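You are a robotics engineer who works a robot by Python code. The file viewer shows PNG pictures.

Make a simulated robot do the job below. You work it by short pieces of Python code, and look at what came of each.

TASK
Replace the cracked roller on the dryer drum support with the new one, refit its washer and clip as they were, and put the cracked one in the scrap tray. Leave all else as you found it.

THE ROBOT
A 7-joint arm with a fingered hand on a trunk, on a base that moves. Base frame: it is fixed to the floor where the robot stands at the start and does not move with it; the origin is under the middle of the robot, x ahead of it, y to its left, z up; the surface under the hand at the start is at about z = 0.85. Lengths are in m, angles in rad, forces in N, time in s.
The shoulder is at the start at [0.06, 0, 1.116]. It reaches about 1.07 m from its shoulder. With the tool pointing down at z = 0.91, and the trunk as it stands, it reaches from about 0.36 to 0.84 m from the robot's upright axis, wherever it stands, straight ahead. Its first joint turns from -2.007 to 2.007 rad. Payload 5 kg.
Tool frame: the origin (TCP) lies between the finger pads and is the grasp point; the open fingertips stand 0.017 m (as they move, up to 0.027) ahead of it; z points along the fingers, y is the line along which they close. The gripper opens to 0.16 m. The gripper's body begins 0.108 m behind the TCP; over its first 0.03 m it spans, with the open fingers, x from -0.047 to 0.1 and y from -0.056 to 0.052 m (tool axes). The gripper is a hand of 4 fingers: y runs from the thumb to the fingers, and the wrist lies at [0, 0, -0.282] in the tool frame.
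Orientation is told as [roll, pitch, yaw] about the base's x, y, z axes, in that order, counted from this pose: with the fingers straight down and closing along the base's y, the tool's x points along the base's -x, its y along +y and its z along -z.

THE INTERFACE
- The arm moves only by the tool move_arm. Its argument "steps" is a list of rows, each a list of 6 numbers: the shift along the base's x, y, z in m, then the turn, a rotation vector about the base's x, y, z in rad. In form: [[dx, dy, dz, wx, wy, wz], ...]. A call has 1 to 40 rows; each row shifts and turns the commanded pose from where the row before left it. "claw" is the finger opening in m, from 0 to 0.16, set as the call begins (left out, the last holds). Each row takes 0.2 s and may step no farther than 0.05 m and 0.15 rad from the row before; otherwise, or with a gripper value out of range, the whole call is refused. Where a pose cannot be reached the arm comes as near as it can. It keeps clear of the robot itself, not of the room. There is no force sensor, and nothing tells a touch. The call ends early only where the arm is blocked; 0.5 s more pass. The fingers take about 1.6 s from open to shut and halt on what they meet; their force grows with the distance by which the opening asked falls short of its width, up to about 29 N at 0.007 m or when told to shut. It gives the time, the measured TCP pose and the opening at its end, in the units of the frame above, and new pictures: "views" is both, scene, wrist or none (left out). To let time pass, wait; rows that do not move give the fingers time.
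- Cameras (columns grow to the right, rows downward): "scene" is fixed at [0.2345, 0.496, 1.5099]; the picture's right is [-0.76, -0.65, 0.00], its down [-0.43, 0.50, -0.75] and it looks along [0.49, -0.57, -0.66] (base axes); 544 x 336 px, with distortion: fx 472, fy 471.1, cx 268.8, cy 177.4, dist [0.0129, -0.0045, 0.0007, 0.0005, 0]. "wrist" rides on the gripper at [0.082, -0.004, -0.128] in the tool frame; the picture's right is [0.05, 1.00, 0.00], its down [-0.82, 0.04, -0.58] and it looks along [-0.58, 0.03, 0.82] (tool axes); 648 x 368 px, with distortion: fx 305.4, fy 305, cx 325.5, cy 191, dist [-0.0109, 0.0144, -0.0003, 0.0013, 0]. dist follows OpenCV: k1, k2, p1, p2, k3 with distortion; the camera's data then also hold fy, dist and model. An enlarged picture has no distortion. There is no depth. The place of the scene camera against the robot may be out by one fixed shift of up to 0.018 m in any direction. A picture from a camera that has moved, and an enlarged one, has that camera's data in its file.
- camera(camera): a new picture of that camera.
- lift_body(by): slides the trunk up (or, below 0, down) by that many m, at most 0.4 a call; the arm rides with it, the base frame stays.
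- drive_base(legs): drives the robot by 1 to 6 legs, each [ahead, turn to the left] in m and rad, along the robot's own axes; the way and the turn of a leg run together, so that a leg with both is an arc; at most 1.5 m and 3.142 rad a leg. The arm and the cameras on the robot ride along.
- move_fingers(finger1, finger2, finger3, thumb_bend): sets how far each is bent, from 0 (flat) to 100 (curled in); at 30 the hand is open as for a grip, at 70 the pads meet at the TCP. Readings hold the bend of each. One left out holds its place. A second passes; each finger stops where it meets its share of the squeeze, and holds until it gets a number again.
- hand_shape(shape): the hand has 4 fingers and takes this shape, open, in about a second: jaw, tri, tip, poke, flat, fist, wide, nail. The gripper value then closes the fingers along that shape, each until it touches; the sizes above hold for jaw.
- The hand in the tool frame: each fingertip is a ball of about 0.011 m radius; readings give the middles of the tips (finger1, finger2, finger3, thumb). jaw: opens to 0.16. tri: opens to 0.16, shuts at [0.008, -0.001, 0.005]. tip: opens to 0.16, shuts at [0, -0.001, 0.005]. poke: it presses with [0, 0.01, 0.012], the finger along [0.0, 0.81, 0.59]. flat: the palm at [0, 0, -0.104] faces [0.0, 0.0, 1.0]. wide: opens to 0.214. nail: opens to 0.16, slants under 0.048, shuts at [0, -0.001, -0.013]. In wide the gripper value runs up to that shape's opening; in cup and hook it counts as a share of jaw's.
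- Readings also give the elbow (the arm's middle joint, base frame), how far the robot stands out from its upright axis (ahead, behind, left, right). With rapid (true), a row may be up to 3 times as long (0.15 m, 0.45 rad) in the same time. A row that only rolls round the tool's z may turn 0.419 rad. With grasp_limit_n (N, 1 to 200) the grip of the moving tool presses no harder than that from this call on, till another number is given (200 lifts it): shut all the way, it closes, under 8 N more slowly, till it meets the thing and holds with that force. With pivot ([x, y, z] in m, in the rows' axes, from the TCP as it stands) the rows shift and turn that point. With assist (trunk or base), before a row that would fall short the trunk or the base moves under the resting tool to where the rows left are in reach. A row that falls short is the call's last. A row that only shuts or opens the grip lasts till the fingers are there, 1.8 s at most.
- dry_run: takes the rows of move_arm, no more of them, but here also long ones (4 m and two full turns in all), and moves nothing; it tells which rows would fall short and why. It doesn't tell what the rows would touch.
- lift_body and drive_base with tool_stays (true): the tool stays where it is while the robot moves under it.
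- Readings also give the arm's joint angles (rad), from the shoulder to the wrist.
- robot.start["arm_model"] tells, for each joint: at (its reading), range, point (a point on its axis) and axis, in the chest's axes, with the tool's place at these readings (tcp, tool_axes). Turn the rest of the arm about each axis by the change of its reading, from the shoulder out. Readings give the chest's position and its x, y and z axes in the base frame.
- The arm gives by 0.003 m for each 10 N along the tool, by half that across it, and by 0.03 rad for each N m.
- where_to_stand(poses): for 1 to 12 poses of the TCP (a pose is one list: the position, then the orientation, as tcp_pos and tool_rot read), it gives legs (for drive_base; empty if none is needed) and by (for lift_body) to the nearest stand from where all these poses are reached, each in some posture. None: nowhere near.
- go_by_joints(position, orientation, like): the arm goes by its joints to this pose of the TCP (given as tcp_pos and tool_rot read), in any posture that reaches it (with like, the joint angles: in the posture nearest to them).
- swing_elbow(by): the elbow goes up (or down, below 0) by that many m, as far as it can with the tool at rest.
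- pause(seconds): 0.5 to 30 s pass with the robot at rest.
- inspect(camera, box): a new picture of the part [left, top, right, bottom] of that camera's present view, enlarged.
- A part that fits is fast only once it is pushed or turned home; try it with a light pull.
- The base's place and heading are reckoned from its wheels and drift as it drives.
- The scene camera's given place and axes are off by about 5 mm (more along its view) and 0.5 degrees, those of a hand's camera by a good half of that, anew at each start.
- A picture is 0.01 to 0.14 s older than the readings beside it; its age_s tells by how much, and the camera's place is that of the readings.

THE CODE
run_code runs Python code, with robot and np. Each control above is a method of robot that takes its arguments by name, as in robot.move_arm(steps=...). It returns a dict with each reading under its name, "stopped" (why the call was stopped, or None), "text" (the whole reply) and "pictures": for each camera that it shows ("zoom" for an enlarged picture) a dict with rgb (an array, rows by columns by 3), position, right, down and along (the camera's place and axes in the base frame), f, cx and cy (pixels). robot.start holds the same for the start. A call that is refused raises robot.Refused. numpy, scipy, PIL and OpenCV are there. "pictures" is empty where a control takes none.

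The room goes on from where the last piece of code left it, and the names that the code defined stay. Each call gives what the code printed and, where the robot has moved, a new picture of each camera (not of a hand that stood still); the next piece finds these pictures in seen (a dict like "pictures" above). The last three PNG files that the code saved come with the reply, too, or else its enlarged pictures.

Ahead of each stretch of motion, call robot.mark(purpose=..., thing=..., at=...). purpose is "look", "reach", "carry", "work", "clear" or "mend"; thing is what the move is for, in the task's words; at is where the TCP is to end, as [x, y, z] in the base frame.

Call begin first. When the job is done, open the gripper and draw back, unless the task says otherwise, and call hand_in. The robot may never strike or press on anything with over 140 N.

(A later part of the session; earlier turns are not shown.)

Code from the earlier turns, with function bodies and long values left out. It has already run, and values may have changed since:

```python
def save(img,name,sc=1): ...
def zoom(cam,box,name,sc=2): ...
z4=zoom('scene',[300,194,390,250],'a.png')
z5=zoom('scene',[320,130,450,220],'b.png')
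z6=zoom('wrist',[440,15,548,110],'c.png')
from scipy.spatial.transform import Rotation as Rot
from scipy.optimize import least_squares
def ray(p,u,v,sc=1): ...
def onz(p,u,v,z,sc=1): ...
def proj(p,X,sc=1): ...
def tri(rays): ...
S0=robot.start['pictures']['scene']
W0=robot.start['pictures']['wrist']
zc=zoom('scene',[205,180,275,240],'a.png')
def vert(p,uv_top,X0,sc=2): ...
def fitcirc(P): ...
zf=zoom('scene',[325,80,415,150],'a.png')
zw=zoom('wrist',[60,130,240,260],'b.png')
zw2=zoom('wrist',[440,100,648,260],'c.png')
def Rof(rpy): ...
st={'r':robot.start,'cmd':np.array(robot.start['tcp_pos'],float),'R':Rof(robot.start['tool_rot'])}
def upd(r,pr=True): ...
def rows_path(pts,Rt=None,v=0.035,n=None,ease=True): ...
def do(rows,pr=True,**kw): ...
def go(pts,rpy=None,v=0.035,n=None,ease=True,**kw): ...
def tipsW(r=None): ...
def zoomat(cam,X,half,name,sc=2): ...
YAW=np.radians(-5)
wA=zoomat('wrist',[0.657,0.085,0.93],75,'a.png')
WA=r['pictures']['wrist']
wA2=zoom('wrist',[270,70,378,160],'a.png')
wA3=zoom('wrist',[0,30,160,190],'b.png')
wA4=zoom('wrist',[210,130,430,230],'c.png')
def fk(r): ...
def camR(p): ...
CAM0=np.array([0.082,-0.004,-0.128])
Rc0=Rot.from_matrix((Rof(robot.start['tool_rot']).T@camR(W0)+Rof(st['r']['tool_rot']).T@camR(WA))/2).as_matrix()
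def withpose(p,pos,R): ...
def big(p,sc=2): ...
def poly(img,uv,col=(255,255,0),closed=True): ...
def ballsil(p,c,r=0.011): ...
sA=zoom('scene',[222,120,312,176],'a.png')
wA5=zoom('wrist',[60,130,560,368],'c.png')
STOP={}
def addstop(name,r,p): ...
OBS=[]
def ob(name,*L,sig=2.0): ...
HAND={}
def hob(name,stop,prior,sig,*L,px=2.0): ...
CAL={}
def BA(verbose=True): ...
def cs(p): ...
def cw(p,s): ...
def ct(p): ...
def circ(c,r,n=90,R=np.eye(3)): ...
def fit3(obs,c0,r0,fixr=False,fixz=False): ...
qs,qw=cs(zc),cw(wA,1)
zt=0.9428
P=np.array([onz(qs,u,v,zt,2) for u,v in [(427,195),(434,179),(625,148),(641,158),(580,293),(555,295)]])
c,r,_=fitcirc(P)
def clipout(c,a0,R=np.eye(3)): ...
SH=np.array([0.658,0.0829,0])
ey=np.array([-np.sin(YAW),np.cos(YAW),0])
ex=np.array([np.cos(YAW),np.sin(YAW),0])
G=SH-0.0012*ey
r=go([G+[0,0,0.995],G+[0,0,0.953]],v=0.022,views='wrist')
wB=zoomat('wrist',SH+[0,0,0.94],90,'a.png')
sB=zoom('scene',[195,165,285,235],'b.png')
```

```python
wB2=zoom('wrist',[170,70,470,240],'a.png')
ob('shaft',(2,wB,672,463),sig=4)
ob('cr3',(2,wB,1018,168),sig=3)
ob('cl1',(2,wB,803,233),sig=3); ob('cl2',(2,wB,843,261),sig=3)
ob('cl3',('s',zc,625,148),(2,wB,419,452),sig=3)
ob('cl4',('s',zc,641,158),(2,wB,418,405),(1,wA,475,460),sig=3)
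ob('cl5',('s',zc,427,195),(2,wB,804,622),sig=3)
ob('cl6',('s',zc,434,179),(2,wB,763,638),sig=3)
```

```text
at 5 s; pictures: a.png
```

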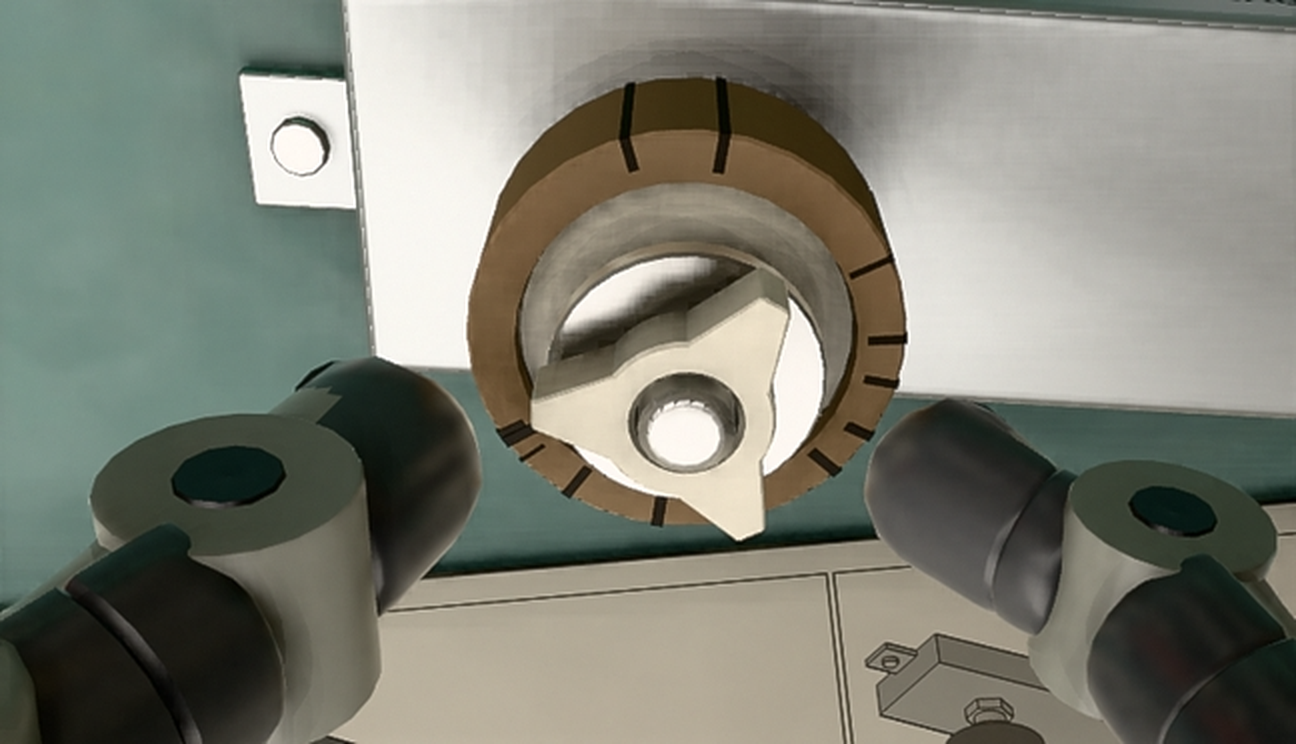

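```python
ob('cr1',(2,wB2,625,134),sig=3); ob('cr2',(2,wB2,726,133),sig=3); ob('rivet',(2,wB2,299,148)); ob('tab1',(2,wB2,240,73)); ob('tab2',(2,wB2,256,204))
hob('tcap2',2,[0.0127,-0.05,-0.012],[0.0007,1,1],('s',sB,762,105),(2,wB2,229,475))
hob('fcap2',2,[0.0105,0.05,-0.005],[0.001,1,1],('s',sB,348,376),(2,wB2,1173,510))
d=BA()
t,R=CAL['T'][2]
cc=np.mean([CAL['P'][f'cl{i}'] for i in range(1,7)],0);print('clip centre',cc,'in tool',R.T@(cc-t))
print('arm tip in tool',R.T@((CAL['P']['cl3']+CAL['P']['cl4'])/2-t))
print('shaft',R.T@(CAL['P']['shaft']-t))
```

```text
cost 17.13813217051216 scene [ 0.0029  0.0032  0.0007 -0.0098  0.004   0.0009] wrist [ 0.0033 -0.001   0.0006  0.0029  0.0001 -0.0034] [0.0006 0.0008 0.0011 0.0028 0.0032 0.0024] cb [0.0005 0.0016 0.0003]
stop 0 [ 0.557  -0.2005  1.0382]
stop 1 [0.625  0.0312 1.0173]
stop 2 [0.6605 0.0822 0.9546]
bh [ 0.5849 -0.3311  0.857 ] [0.0015 0.0018 0.0024] [[0.0, 0.0], [0.0, 0.0]]
cl1 [0.6414 0.0923 0.9423] [0.0008 0.0009 0.0013] [[-0.3, -0.2], [0.0, -0.1], [-0.1, -0.2]]
cl2 [0.6436 0.0952 0.9426] [0.0008 0.0009 0.0013] [[0.5, 0.1], [-0.3, 0.1], [0.7, 0.1]]
cl3 [0.658  0.0642 0.9428] [0.001  0.0009 0.0016] [[-0.1, -0.1], [-0.0, -0.1]]
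cl4 [0.6543 0.0643 0.9425] [0.0009 0.0009 0.0014] [[0.1, 0.8], [-0.6, 0.2], [0.5, 0.1]]
cl5 [0.674  0.0927 0.943 ] [0.001  0.0009 0.0015] [[-0.3, -0.4], [-0.0, -0.2]]
cl6 [0.6754 0.0895 0.9431] [0.001  0.0009 0.0015] [[-0.1, -0.1], [-0.0, -0.0]]
cr1 [0.6288 0.0762 0.9228] [0.0008 0.0009 0.0013] [[-0.2, -0.2], [-0.0, -0.5], [-0.1, 0.8]]
cr2 [0.6286 0.0885 0.9234] [0.0008 0.0009 0.0013] [[-0.2, -0.1], [0.1, -0.2], [-0.3, 0.2]]
cr3 [0.6453 0.1098 0.9233] [0.0008 0.0009 0.0014] [[-1.2, -0.9], [-0.1, -0.1], [-0.1, -0.8]]
f1cap0 [ 0.041   0.085  -0.0208] [0.0005 0.0009 0.0011] [[-0.3, -0.3], [-0.0, -0.2]]
f1mcap0 [ 0.042   0.0704 -0.0601] [0.0005 0.001  0.0011] [[-0.0, -0.2], [0.0, -0.1]]
fball0 [-0.0004  0.0903  0.0065] [0.0009 0.0009 0.001 ] [[-0.7, -0.8]]
fball1 [-0.0007  0.0294  0.0051] [0.0008 0.0008 0.0009] [[0.4, -0.2], [0.5, -0.2]]
fcap1 [ 0.0101  0.0474 -0.0135] [0.0005 0.0008 0.0011] [[0.4, 0.2], [0.2, 0.3]]
fcap2 [ 0.0104  0.0509 -0.014 ] [0.0005 0.0008 0.0011] [[0.5, 0.6], [0.0, 0.5]]
newhole [ 0.5288 -0.0527  0.8846] [0.0009 0.001  0.0013] [[0.3, 0.2], [0.0, 0.2]]
rivet [0.6515 0.0161 0.8575] [0.0009 0.001  0.0015] [[-0.1, -0.2], [-0.1, -0.4], [0.1, 0.4]]
sd [ 0.6956 -0.2844  0.8563] [0.0014 0.0013 0.0018] [[-0.1, -0.1], [0.0, -0.2], [-0.0, 0.0]]
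shaft [0.6578 0.0828 0.9454] [0.0009 0.0009 0.0014] [[0.3, 0.2], [-0.0, 0.6], [0.1, -0.4]]
tab1 [0.6392 0.0074 0.854 ] [0.0009 0.001  0.0014] [[0.3, 0.3], [0.2, 0.3], [-0.1, 0.4], [-0.2, -0.3]]
tab2 [0.6626 0.0054 0.8539] [0.001  0.001  0.0016] [[0.4, -0.2], [-0.3, 0.1], [0.8, -0.1]]
tball0 [ 0.0006 -0.0921  0.0039] [0.0009 0.0008 0.0009] [[0.1, 0.8]]
tball1 [ 0.0002 -0.0374  0.0042] [0.0008 0.0007 0.0009] [[0.2, 1.3], [-0.2, 1.1]]
tcap1 [ 0.0126 -0.0475 -0.0194] [0.0006 0.0009 0.0013] [[-0.1, -0.2], [0.0, -0.4]]
tcap2 [ 0.013  -0.0449 -0.0197] [0.0006 0.0008 0.0013] [[0.2, 0.7], [-0.1, 0.4]]
th [ 0.5324 -0.3224  0.857 ] [0.0014 0.0017 0.0023] [[0.2, 0.1], [0.1, 0.2]]
clip centre [0.6578 0.083  0.9427] in tool [0.0028 0.0006 0.0118]
arm tip in tool [ 0.0028 -0.0183  0.0119]
shaft [0.0028 0.0004 0.0091]
at 5 s; pictures: none, as the robot has not moved
```

```python
def reset_cmd(s): st['cmd']=CAL['T'][s][0].copy()
reset_cmd(2)
r=go(st['cmd']-0.0028*ex-0.002*ey+[0,0,-0.0046],n=2,views='wrist')
addstop(3,r,r['pictures']['wrist']); print({k:v for k,v in STOP[3].items() if k in('tcp','fk','cam')})
wC=zoom('wrist',[170,70,470,240],'a.png')
sC=zoom('scene',[195,165,285,235],'b.png')
```

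```text
t 6.1 tcp [0.6559, 0.0804, 0.9501] rot [-0.002, -0.002, -0.084] w 0.0465 stop None cmd [0.6576 0.0805 0.95  ]
  tips [[0.0305, 0.1243, -0.0154], [0.0002, 0.033, 0.0058], [-0.0301, 0.1251, -0.015], [-0.0004, -0.0358, 0.0046]] bend [0.0, 59.0, 0.0, 58.0]
{'tcp': array([0.6559, 0.0804, 0.9501]), 'fk': array([0.6559, 0.0793, 0.9505]), 'cam': array([0.6581, 0.0808, 0.9503])}
at 6 s; pictures: scene, wrist, a.png, b.png
```

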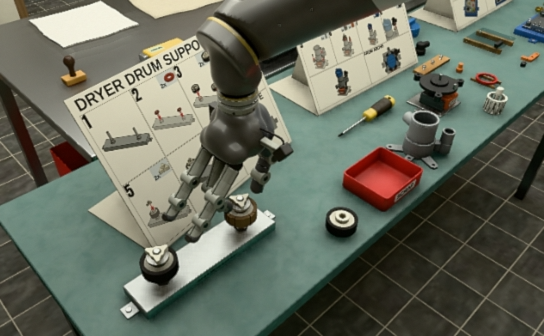

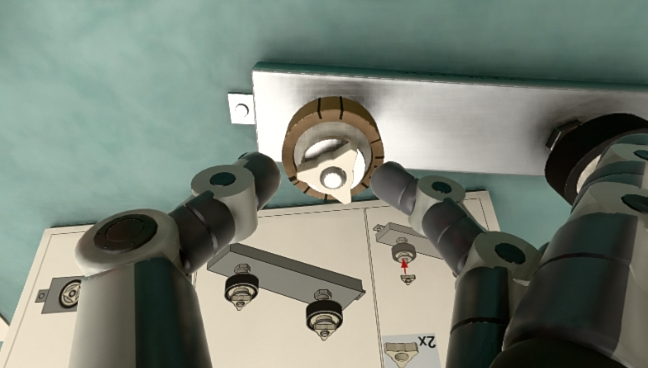

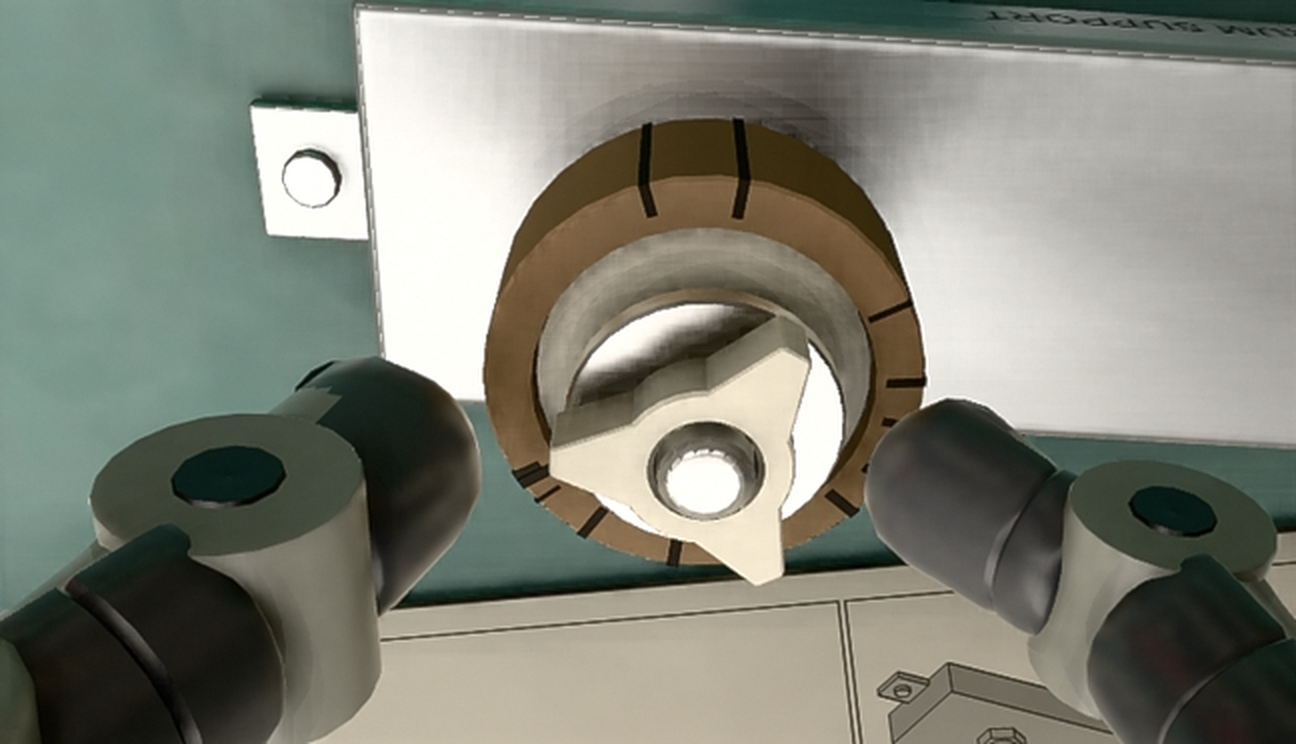

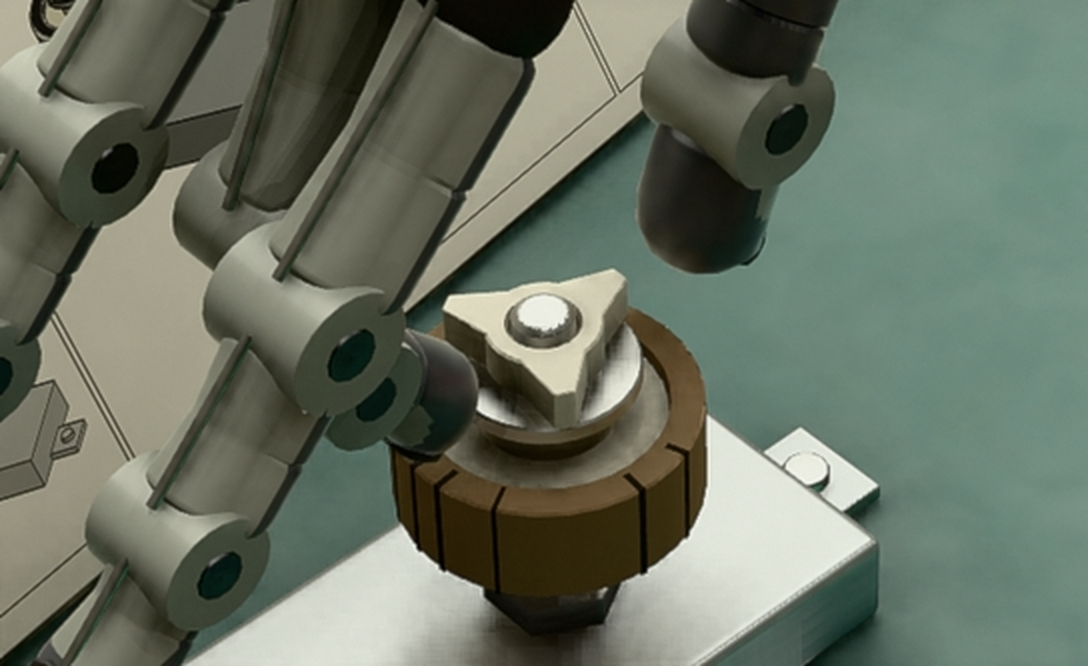

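```python
ob('cr1',(3,wC,644,180),sig=3); ob('cr2',(3,wC,744,179),sig=3); ob('rivet',(3,wC,311,180)); ob('tab1',(3,wC,251,105)); ob('tab2',(3,wC,267,235))
ob('cl1',(3,wC,783,347),sig=2);ob('cl2',(3,wC,809,365),sig=2);ob('cl5',(3,wC,783,575),sig=2);ob('cl6',(3,wC,758,585),sig=2);ob('cl3',(3,wC,552,473),sig=2);ob('cl4',(3,wC,552,444),sig=2)
hob('tcap3',3,[0.0127,-0.05,-0.012],[0.0007,1,1],('s',sC,787,128),(3,wC,229,475))
hob('fcap3',3,[0.0105,0.05,-0.005],[0.001,1,1],('s',sC,376,400),(3,wC,1173,510))
d=BA(False)
t,R=CAL['T'][3];print(t)
cc=np.mean([CAL['P'][f'cl{i}'] for i in range(1,7)],0);print('clip centre',cc,'in tool',R.T@(cc-t))
print('arm tip in tool',R.T@((CAL['P']['cl3']+CAL['P']['cl4'])/2-t), CAL['P']['tcap3'],CAL['P']['fcap3'])
```

```text
[0.6563 0.0799 0.9504]
clip centre [0.6576 0.083  0.9427] in tool [-0.0011  0.0032  0.0077]
arm tip in tool [-0.001  -0.0157  0.0079] [ 0.0127 -0.0451 -0.0192] [ 0.0104  0.051  -0.0137]
at 6 s; pictures: none, as the robot has not moved
```

```python
reset_cmd(3)
r=go(st['cmd']+0.0009*ex+0.0005*ey+[0,0,-0.0008],n=1,claw=0.039)
r=do([[0]*6],claw=0.0,grasp_limit_n=20,views='wrist')
addstop(4,r,r['pictures']['wrist']); print({k:v for k,v in STOP[4].items() if k in('tcp','fk','cam')})
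wD=zoom('wrist',[220,100,440,230],'a.png')
sD=zoom('scene',[195,165,285,235],'b.png')
```

```text
t 6.7 tcp [0.657, 0.0802, 0.9491] rot [-0.002, -0.002, -0.084] w 0.0379 stop None cmd [0.6572 0.0804 0.9496]
  tips [[0.0292, 0.124, -0.0149], [0.0001, 0.0255, 0.0042], [-0.0304, 0.1233, -0.0147], [-0.0005, -0.0297, 0.0033]] bend [2.0, 63.0, 2.0, 60.0]
t 8.0 tcp [0.657, 0.0803, 0.9492] rot [0.003, -0.002, -0.083] w 0.0245 stop None cmd [0.6572 0.0804 0.9496]
  tips [[0.03, 0.113, -0.005], [-0.0007, 0.0234, 0.006], [-0.0299, 0.1125, -0.0047], [-0.0006, -0.0244, 0.0029]] bend [11.0, 64.0, 11.0, 64.0]
{'tcp': array([0.657 , 0.0803, 0.9492]), 'fk': array([0.6558, 0.0796, 0.9499]), 'cam': array([0.6574, 0.0807, 0.9497])}
at 8 s; pictures: scene, wrist, a.png, b.png
```

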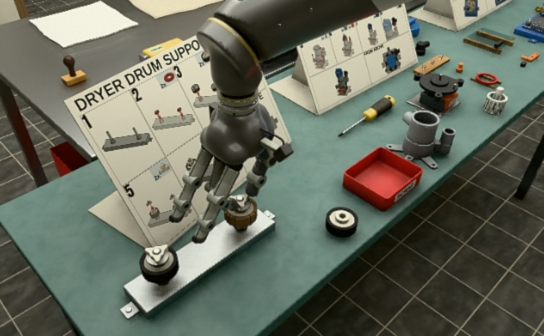

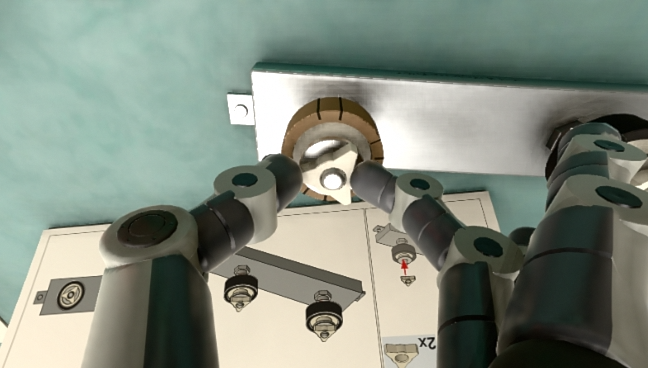

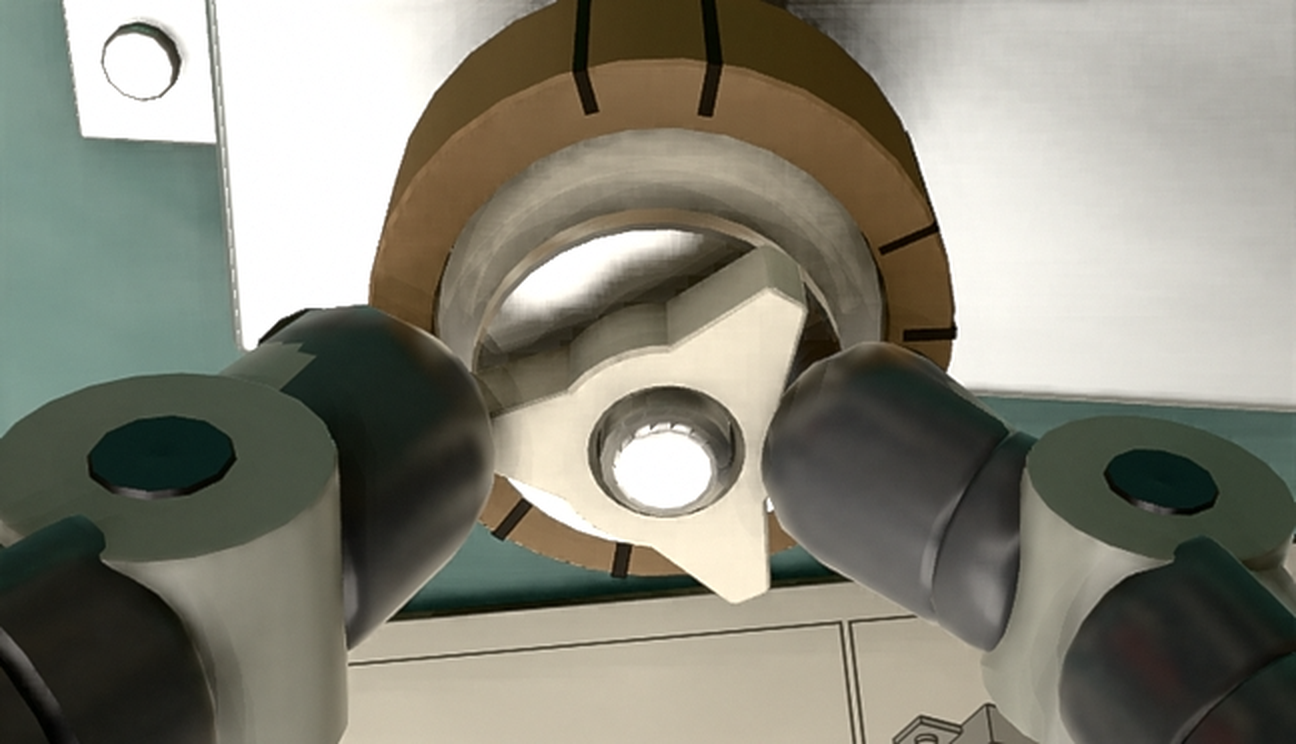

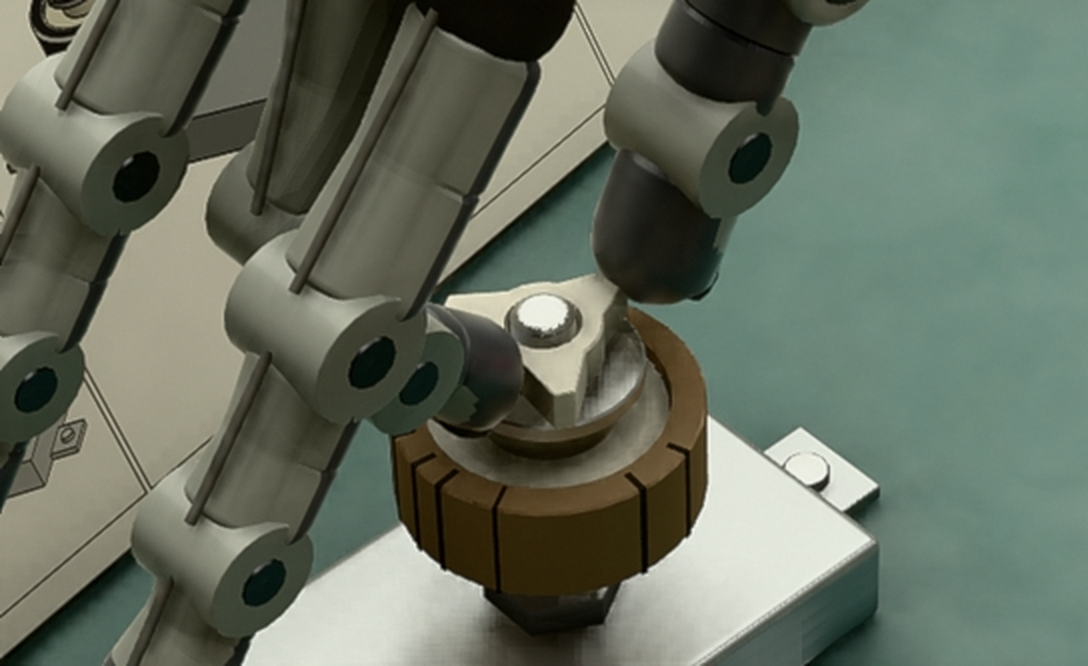

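```python
robot.mark(purpose='work',thing='clip',at=(st['cmd']+[0,0,0.02]).tolist())
r=do([[0,0,z,0,0,0] for z in (0.0015,0.002,0.002,0.0025,0.003,0.004,0.005)],views='wrist')
addstop(5,r,r['pictures']['wrist'])
wE=zoom('wrist',[220,100,440,230],'a.png')
sE=zoom('scene',[195,165,285,235],'b.png')
```

```text
t 9.9 tcp [0.6555, 0.08, 0.9691] rot [0.0, -0.002, -0.085] w 0.0094 stop None cmd [0.6572 0.0804 0.9696]
  tips [[0.0304, 0.1117, -0.0035], [0.0005, 0.0074, 0.0038], [-0.0299, 0.1118, -0.0041], [-0.0001, -0.0142, 0.0018]] bend [11.0, 71.0, 11.0, 68.0]
at 10 s; pictures: scene, wrist, a.png, b.png
```

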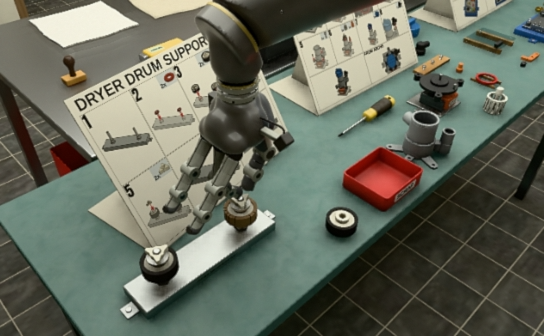

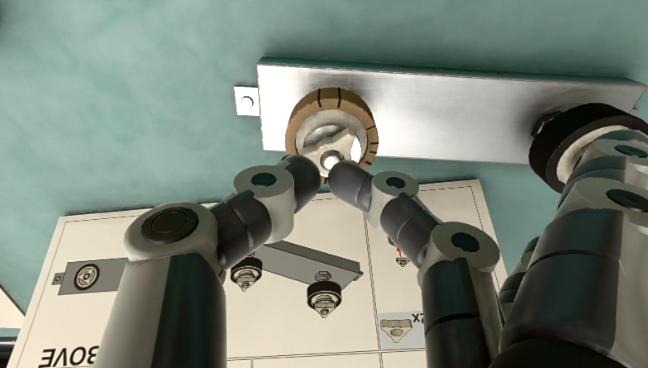

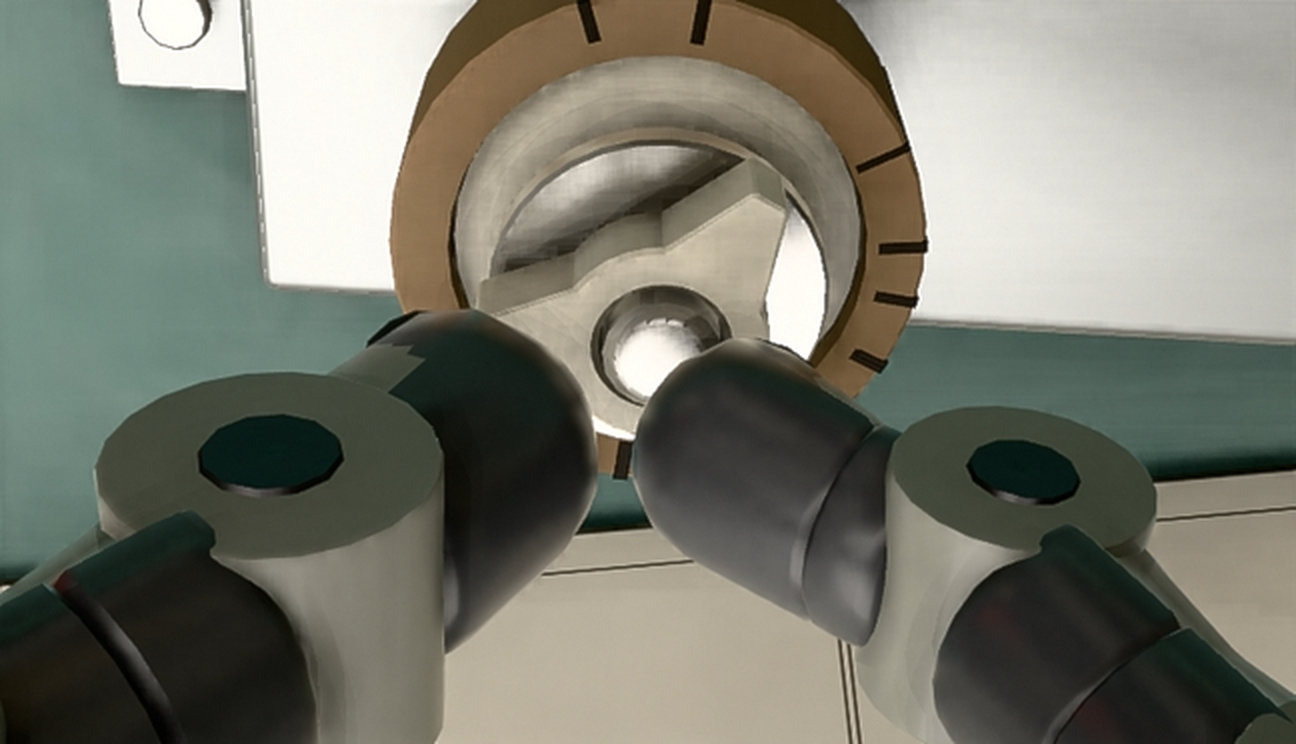

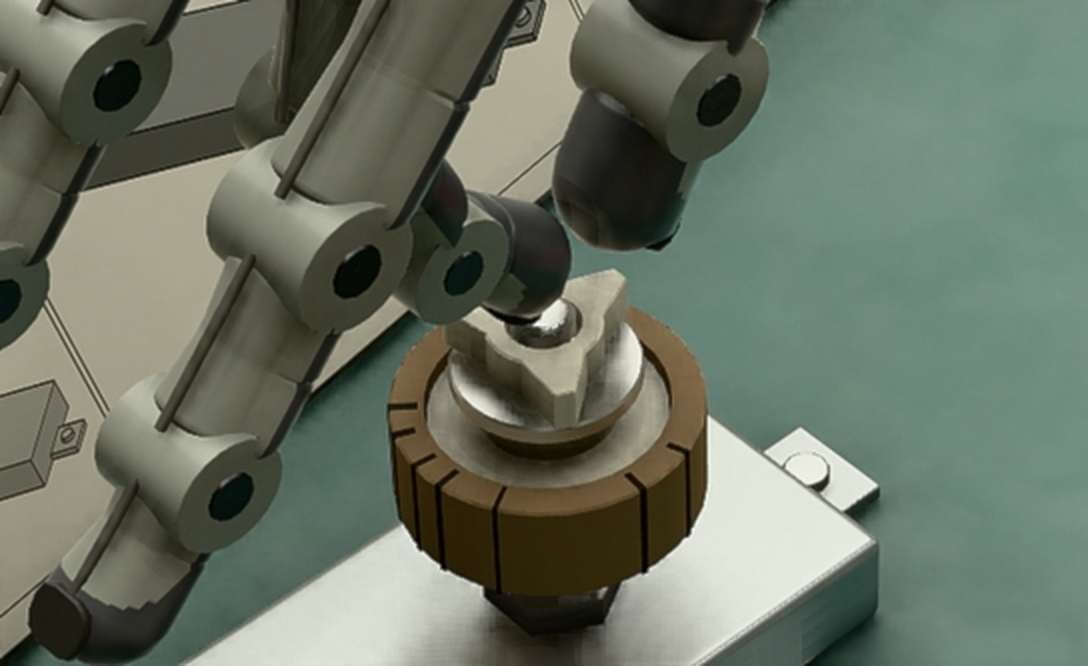

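```python
ob('cr1',(4,wD,580,68),sig=3); ob('cr2',(4,wD,714,66),sig=3); ob('rivet',(4,wD,139,63)); ob('tab2',(4,wD,80,137));ob('cr3',(4,wD,938,228),sig=3)
ob('cl1',(4,wD,769,287),sig=3);ob('cl2',(4,wD,804,308),sig=3);ob('cl5',(4,wD,769,590),sig=3);ob('cl6',(4,wD,735,603),sig=3)
hob('tcap4',4,[0.0127,-0.05,-0.012],[0.0007,1,1],('s',sD,750,158),(4,wD,162,455))
hob('fcap4',4,[0.0105,0.05,-0.005],[0.001,1,1],('s',sD,421,383),(4,wD,1161,481))
ob('tab2',(5,wE,117,85));ob('cr3',(5,wE,908,146),sig=3);ob('cl1',(5,wE,753,193),sig=3);ob('cl2',(5,wE,785,209),sig=3)
hob('tcap5',5,[0.0127,-0.05,-0.012],[0.0007,1,1],('s',sE,718,99),(5,wE,271,454))
hob('fcap5',5,[0.0105,0.05,-0.005],[0.001,1,1],('s',sE,463,273),(5,wE,1023,470))
d=BA(False)
for s in (3,4,5):
    t,R=CAL['T'][s];cc=np.mean([CAL['P'][f'cl{i}'] for i in range(1,7)],0)
    print(s,t,'clip in tool',R.T@(cc-t),CAL['P'][f'tcap{s}'],CAL['P'][f'fcap{s}'],STOP[s]['tips'][[3,1]].tolist())
for p,s,nm in ((wD,4,'a.png'),(wE,5,'b.png')):
    q=ct(p);img=big(p)
    for c in STOP[s]['tips'][[1,3]]: poly(img,proj(q,ballsil(q,np.array(c)),2))
    save(img,nm)
q=cs(sD);img=big(sD);t,R=CAL['T'][4]
for c in STOP[4]['tips']: poly(img,proj(q,ballsil(q,t+R@c),2))
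save(img,'c.png')
```

```text
3 [0.6563 0.0799 0.9504] clip in tool [-0.0011  0.0032  0.0077] [ 0.0127 -0.0451 -0.0192] [ 0.0104  0.051  -0.0138] [[-0.0004, -0.0358, 0.0046], [0.0002, 0.033, 0.0058]]
4 [0.6561 0.08   0.9494] clip in tool [-0.0012  0.003   0.0066] [ 0.0126 -0.0358 -0.0188] [ 0.0106  0.0413 -0.0126] [[-0.0006, -0.0244, 0.0029], [-0.0007, 0.0234, 0.006]]
5 [0.6558 0.0802 0.9694] clip in tool [-0.0015  0.0028  0.0266] [ 0.0127 -0.0279 -0.0181] [ 0.0106  0.0304 -0.012 ] [[-0.0001, -0.0142, 0.0018], [0.0005, 0.0074, 0.0038]]
at 10 s; pictures: a.png, b.png, c.png
```

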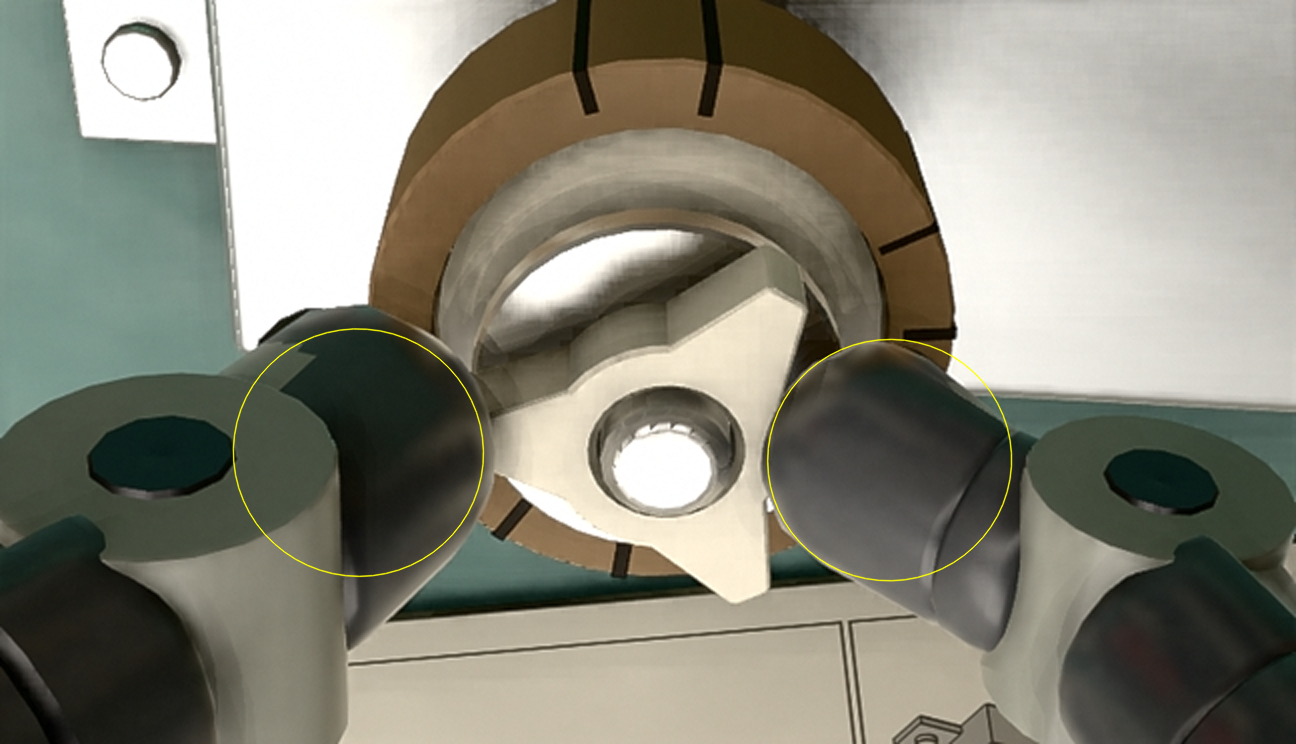

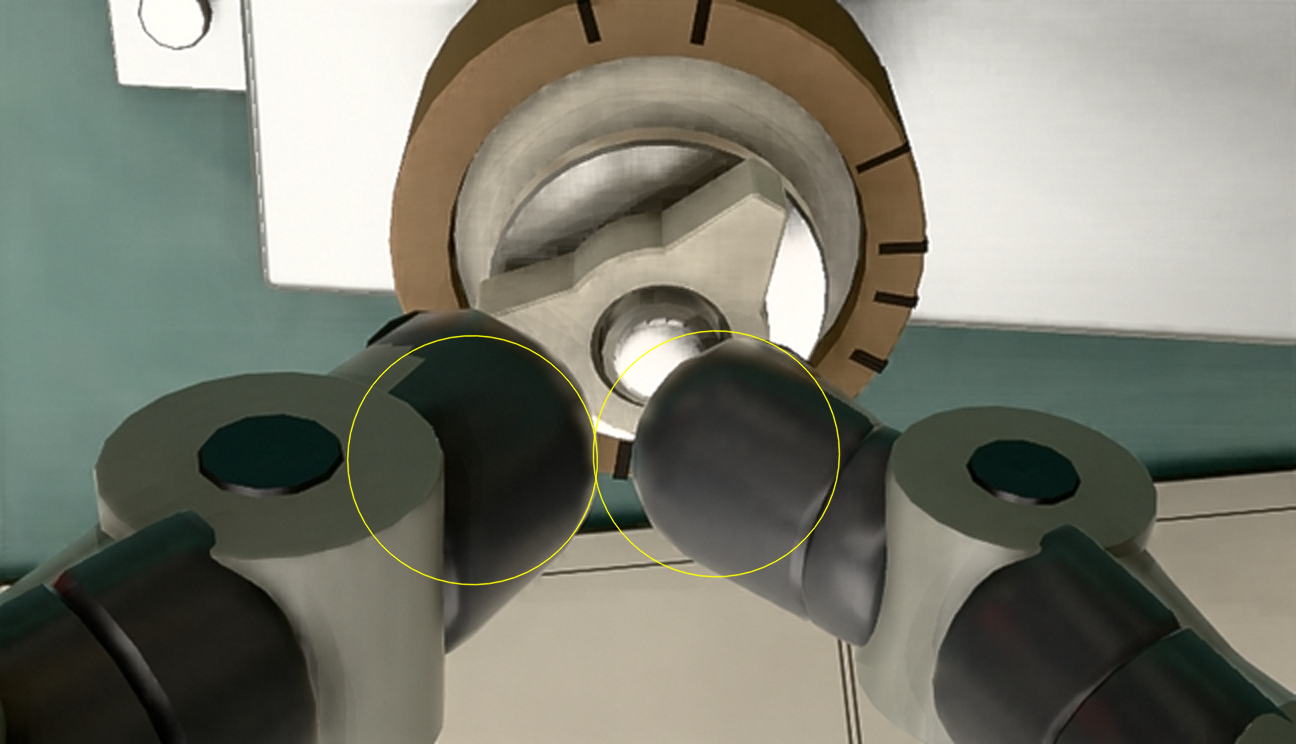

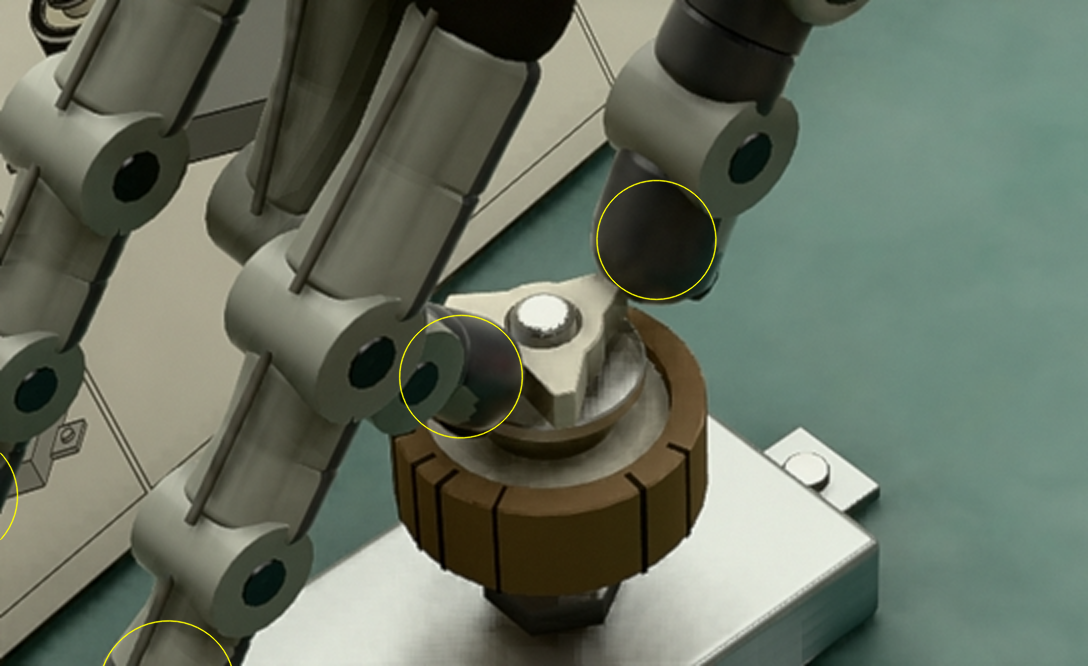

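```python
SH=np.array([0.6576,0.083,0])
ROLL=0.125
reset_cmd(5)
G=SH-0.004*ey+[0,0,0.946]
robot.mark(purpose='mend',thing='clip',at=G.tolist())
rv=Rot.from_matrix(Rof([ROLL,0,YAW])@st['R'].T).as_rotvec()
dl=G-st['cmd']
fz=np.array([0,0.04,0.16,0.3,0.28,0.16,0.06]); fr=np.array([0.2,0.35,0.3,0.15,0,0,0])
rows=np.c_[np.outer(fr,dl[:2]),fz*dl[2],np.outer(fr,rv)]
r=do(rows,claw=0.046,views='wrist')
addstop(6,r,r['pictures']['wrist']); print({k:v for k,v in STOP[6].items() if k in('tcp','fk','cam')})
wF=zoom('wrist',[170,70,470,240],'a.png')
sF=zoom('scene',[195,165,285,235],'b.png')
```

```text
t 11.9 tcp [0.6576, 0.0777, 0.9452] rot [0.126, 0.001, -0.086] w 0.0445 stop None cmd [0.6573 0.079  0.946 ]
  tips [[0.0299, 0.1217, -0.0115], [0.0005, 0.0334, 0.0056], [-0.0299, 0.1223, -0.0116], [-0.0005, -0.0361, 0.0053]] bend [3.0, 59.0, 3.0, 59.0]
{'tcp': array([0.6576, 0.0777, 0.9452]), 'fk': array([0.6566, 0.0781, 0.9471]), 'cam': array([0.6579, 0.0781, 0.9466])}
at 12 s; pictures: scene, wrist, a.png, b.png
```

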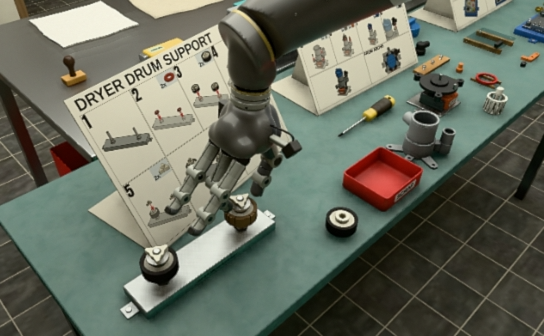

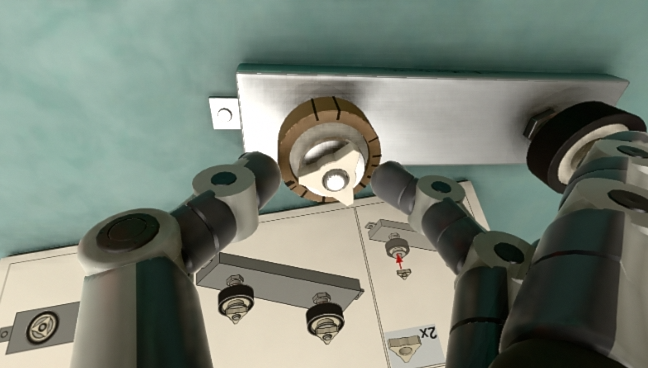

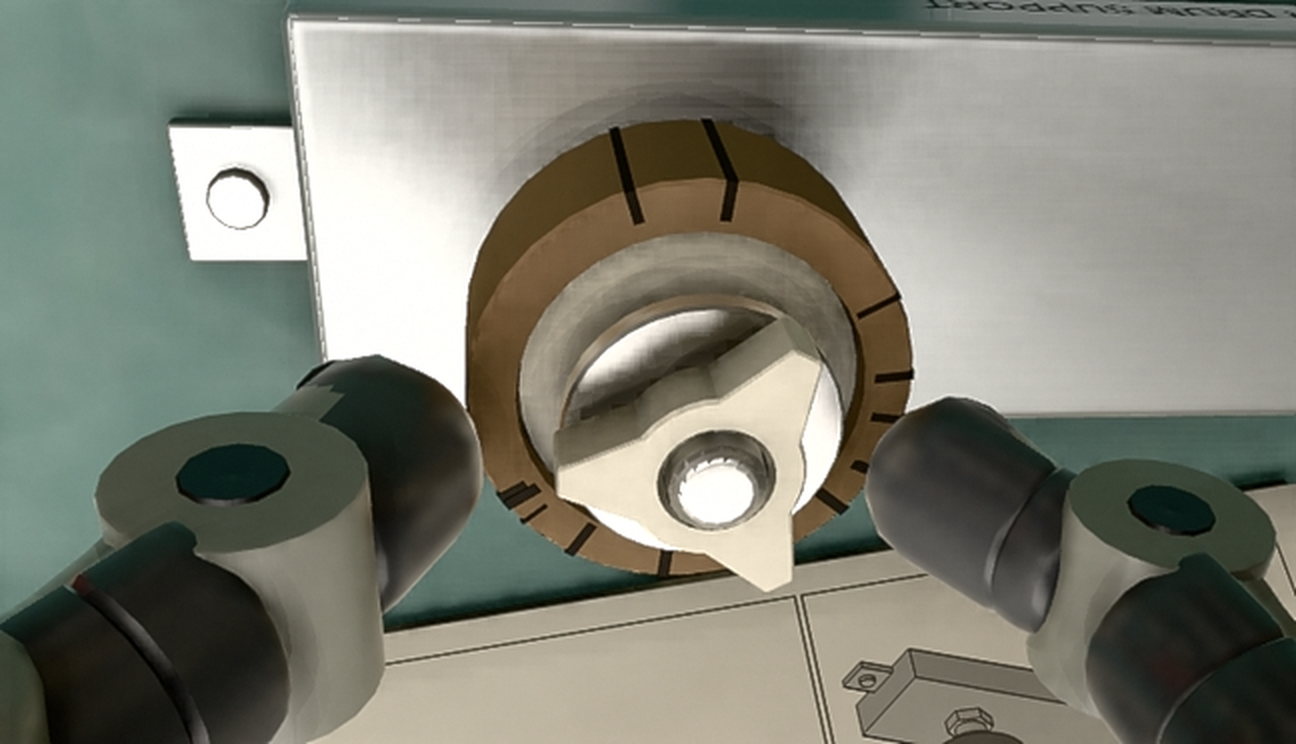

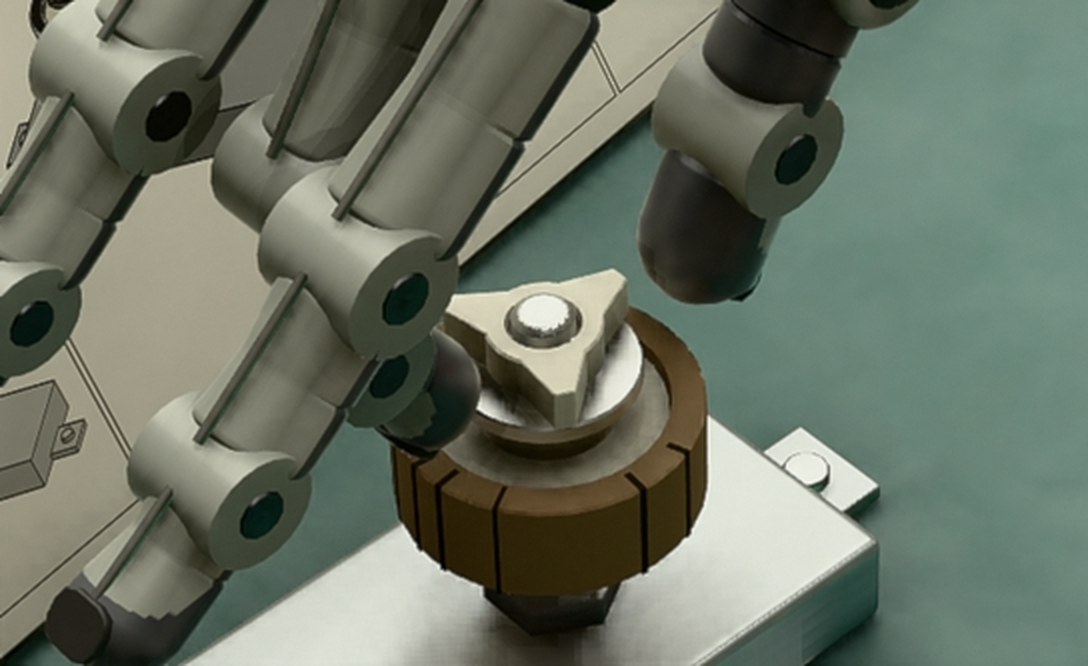

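```python
ob('cr1',(6,wF,629,186),sig=3); ob('cr2',(6,wF,731,181),sig=3); ob('rivet',(6,wF,237,201)); ob('tab1',(6,wF,169,125)); ob('tab2',(6,wF,189,259));ob('cr3',(6,wF,899,297),sig=3)
ob('cl1',(6,wF,793,348),sig=3);ob('cl2',(6,wF,820,364),sig=3);ob('cl5',(6,wF,791,580),sig=2);ob('cl6',(6,wF,766,591),sig=2);ob('cl3',(6,wF,559,495),sig=2);ob('cl4',(6,wF,558,466),sig=2)
hob('tcap6',6,[0.0127,-0.05,-0.012],[0.0007,1,1],('s',sF,797,158),(6,wF,233,472))
hob('fcap6',6,[0.0105,0.05,-0.005],[0.001,1,1],('s',sF,388,374),(6,wF,1171,509))
d=BA(False)
print(CAL['wp'])
for s in (4,6):
    t,R=CAL['T'][s];cc=np.mean([CAL['P'][f'cl{i}'] for i in range(1,7)],0)
    print(s,t,cc,'clip in tool',R.T@(cc-t),'arm',R.T@((CAL['P']['cl3']+CAL['P']['cl4'])/2-t),CAL['P'][f'tcap{s}'],CAL['P'][f'fcap{s}'],(t+STOP[s]['tips'][[3,1]]@R.T-cc).round(4).tolist())
```

```text
[ 0.0853 -0.0047 -0.1273]
4 [0.6562 0.0799 0.9493] [0.6577 0.0829 0.9424] clip in tool [-0.0013  0.0031  0.0069] arm [-0.0011 -0.0157  0.0068] [ 0.0126 -0.0358 -0.0186] [ 0.0105  0.0414 -0.0124] [[-0.003, -0.0274, 0.0039], [0.0011, 0.0203, 0.0009]]
6 [0.657  0.0781 0.9466] [0.6577 0.0829 0.9424] clip in tool [-0.0003  0.0042  0.0047] arm [-0.0002 -0.0144  0.0024] [ 0.0129 -0.0447 -0.0187] [ 0.0103  0.0509 -0.0135] [[-0.0032, -0.0398, -0.0056], [0.0016, 0.029, 0.0028]]
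at 12 s; pictures: none, as the robot has not moved
```

```python
reset_cmd(6)
r=do([np.r_[0.0006*ey+[0,0,-0.0008],0,0,0],[0]*6,[0]*6,[0]*6],claw=0.0,grasp_limit_n=200,views='wrist')
addstop(7,r,r['pictures']['wrist']); print({k:v for k,v in STOP[7].items() if k in('tcp','fk','cam')})
wG=zoom('wrist',[220,100,440,230],'a.png')
sG=zoom('scene',[195,165,285,235],'b.png')
```

```text
t 13.2 tcp [0.6578, 0.0797, 0.9457] rot [0.123, 0.001, -0.085] w 0.0247 stop None cmd [0.6571 0.0787 0.9458]
  tips [[0.03, 0.118, -0.0104], [0.0001, 0.0229, 0.0055], [-0.0297, 0.1197, -0.0099], [-0.0003, -0.024, 0.0038]] bend [7.0, 64.0, 7.0, 64.0]
{'tcp': array([0.6578, 0.0797, 0.9457]), 'fk': array([0.6565, 0.0789, 0.9459]), 'cam': array([0.6579, 0.0785, 0.9461])}
at 13 s; pictures: scene, wrist, a.png, b.png
```

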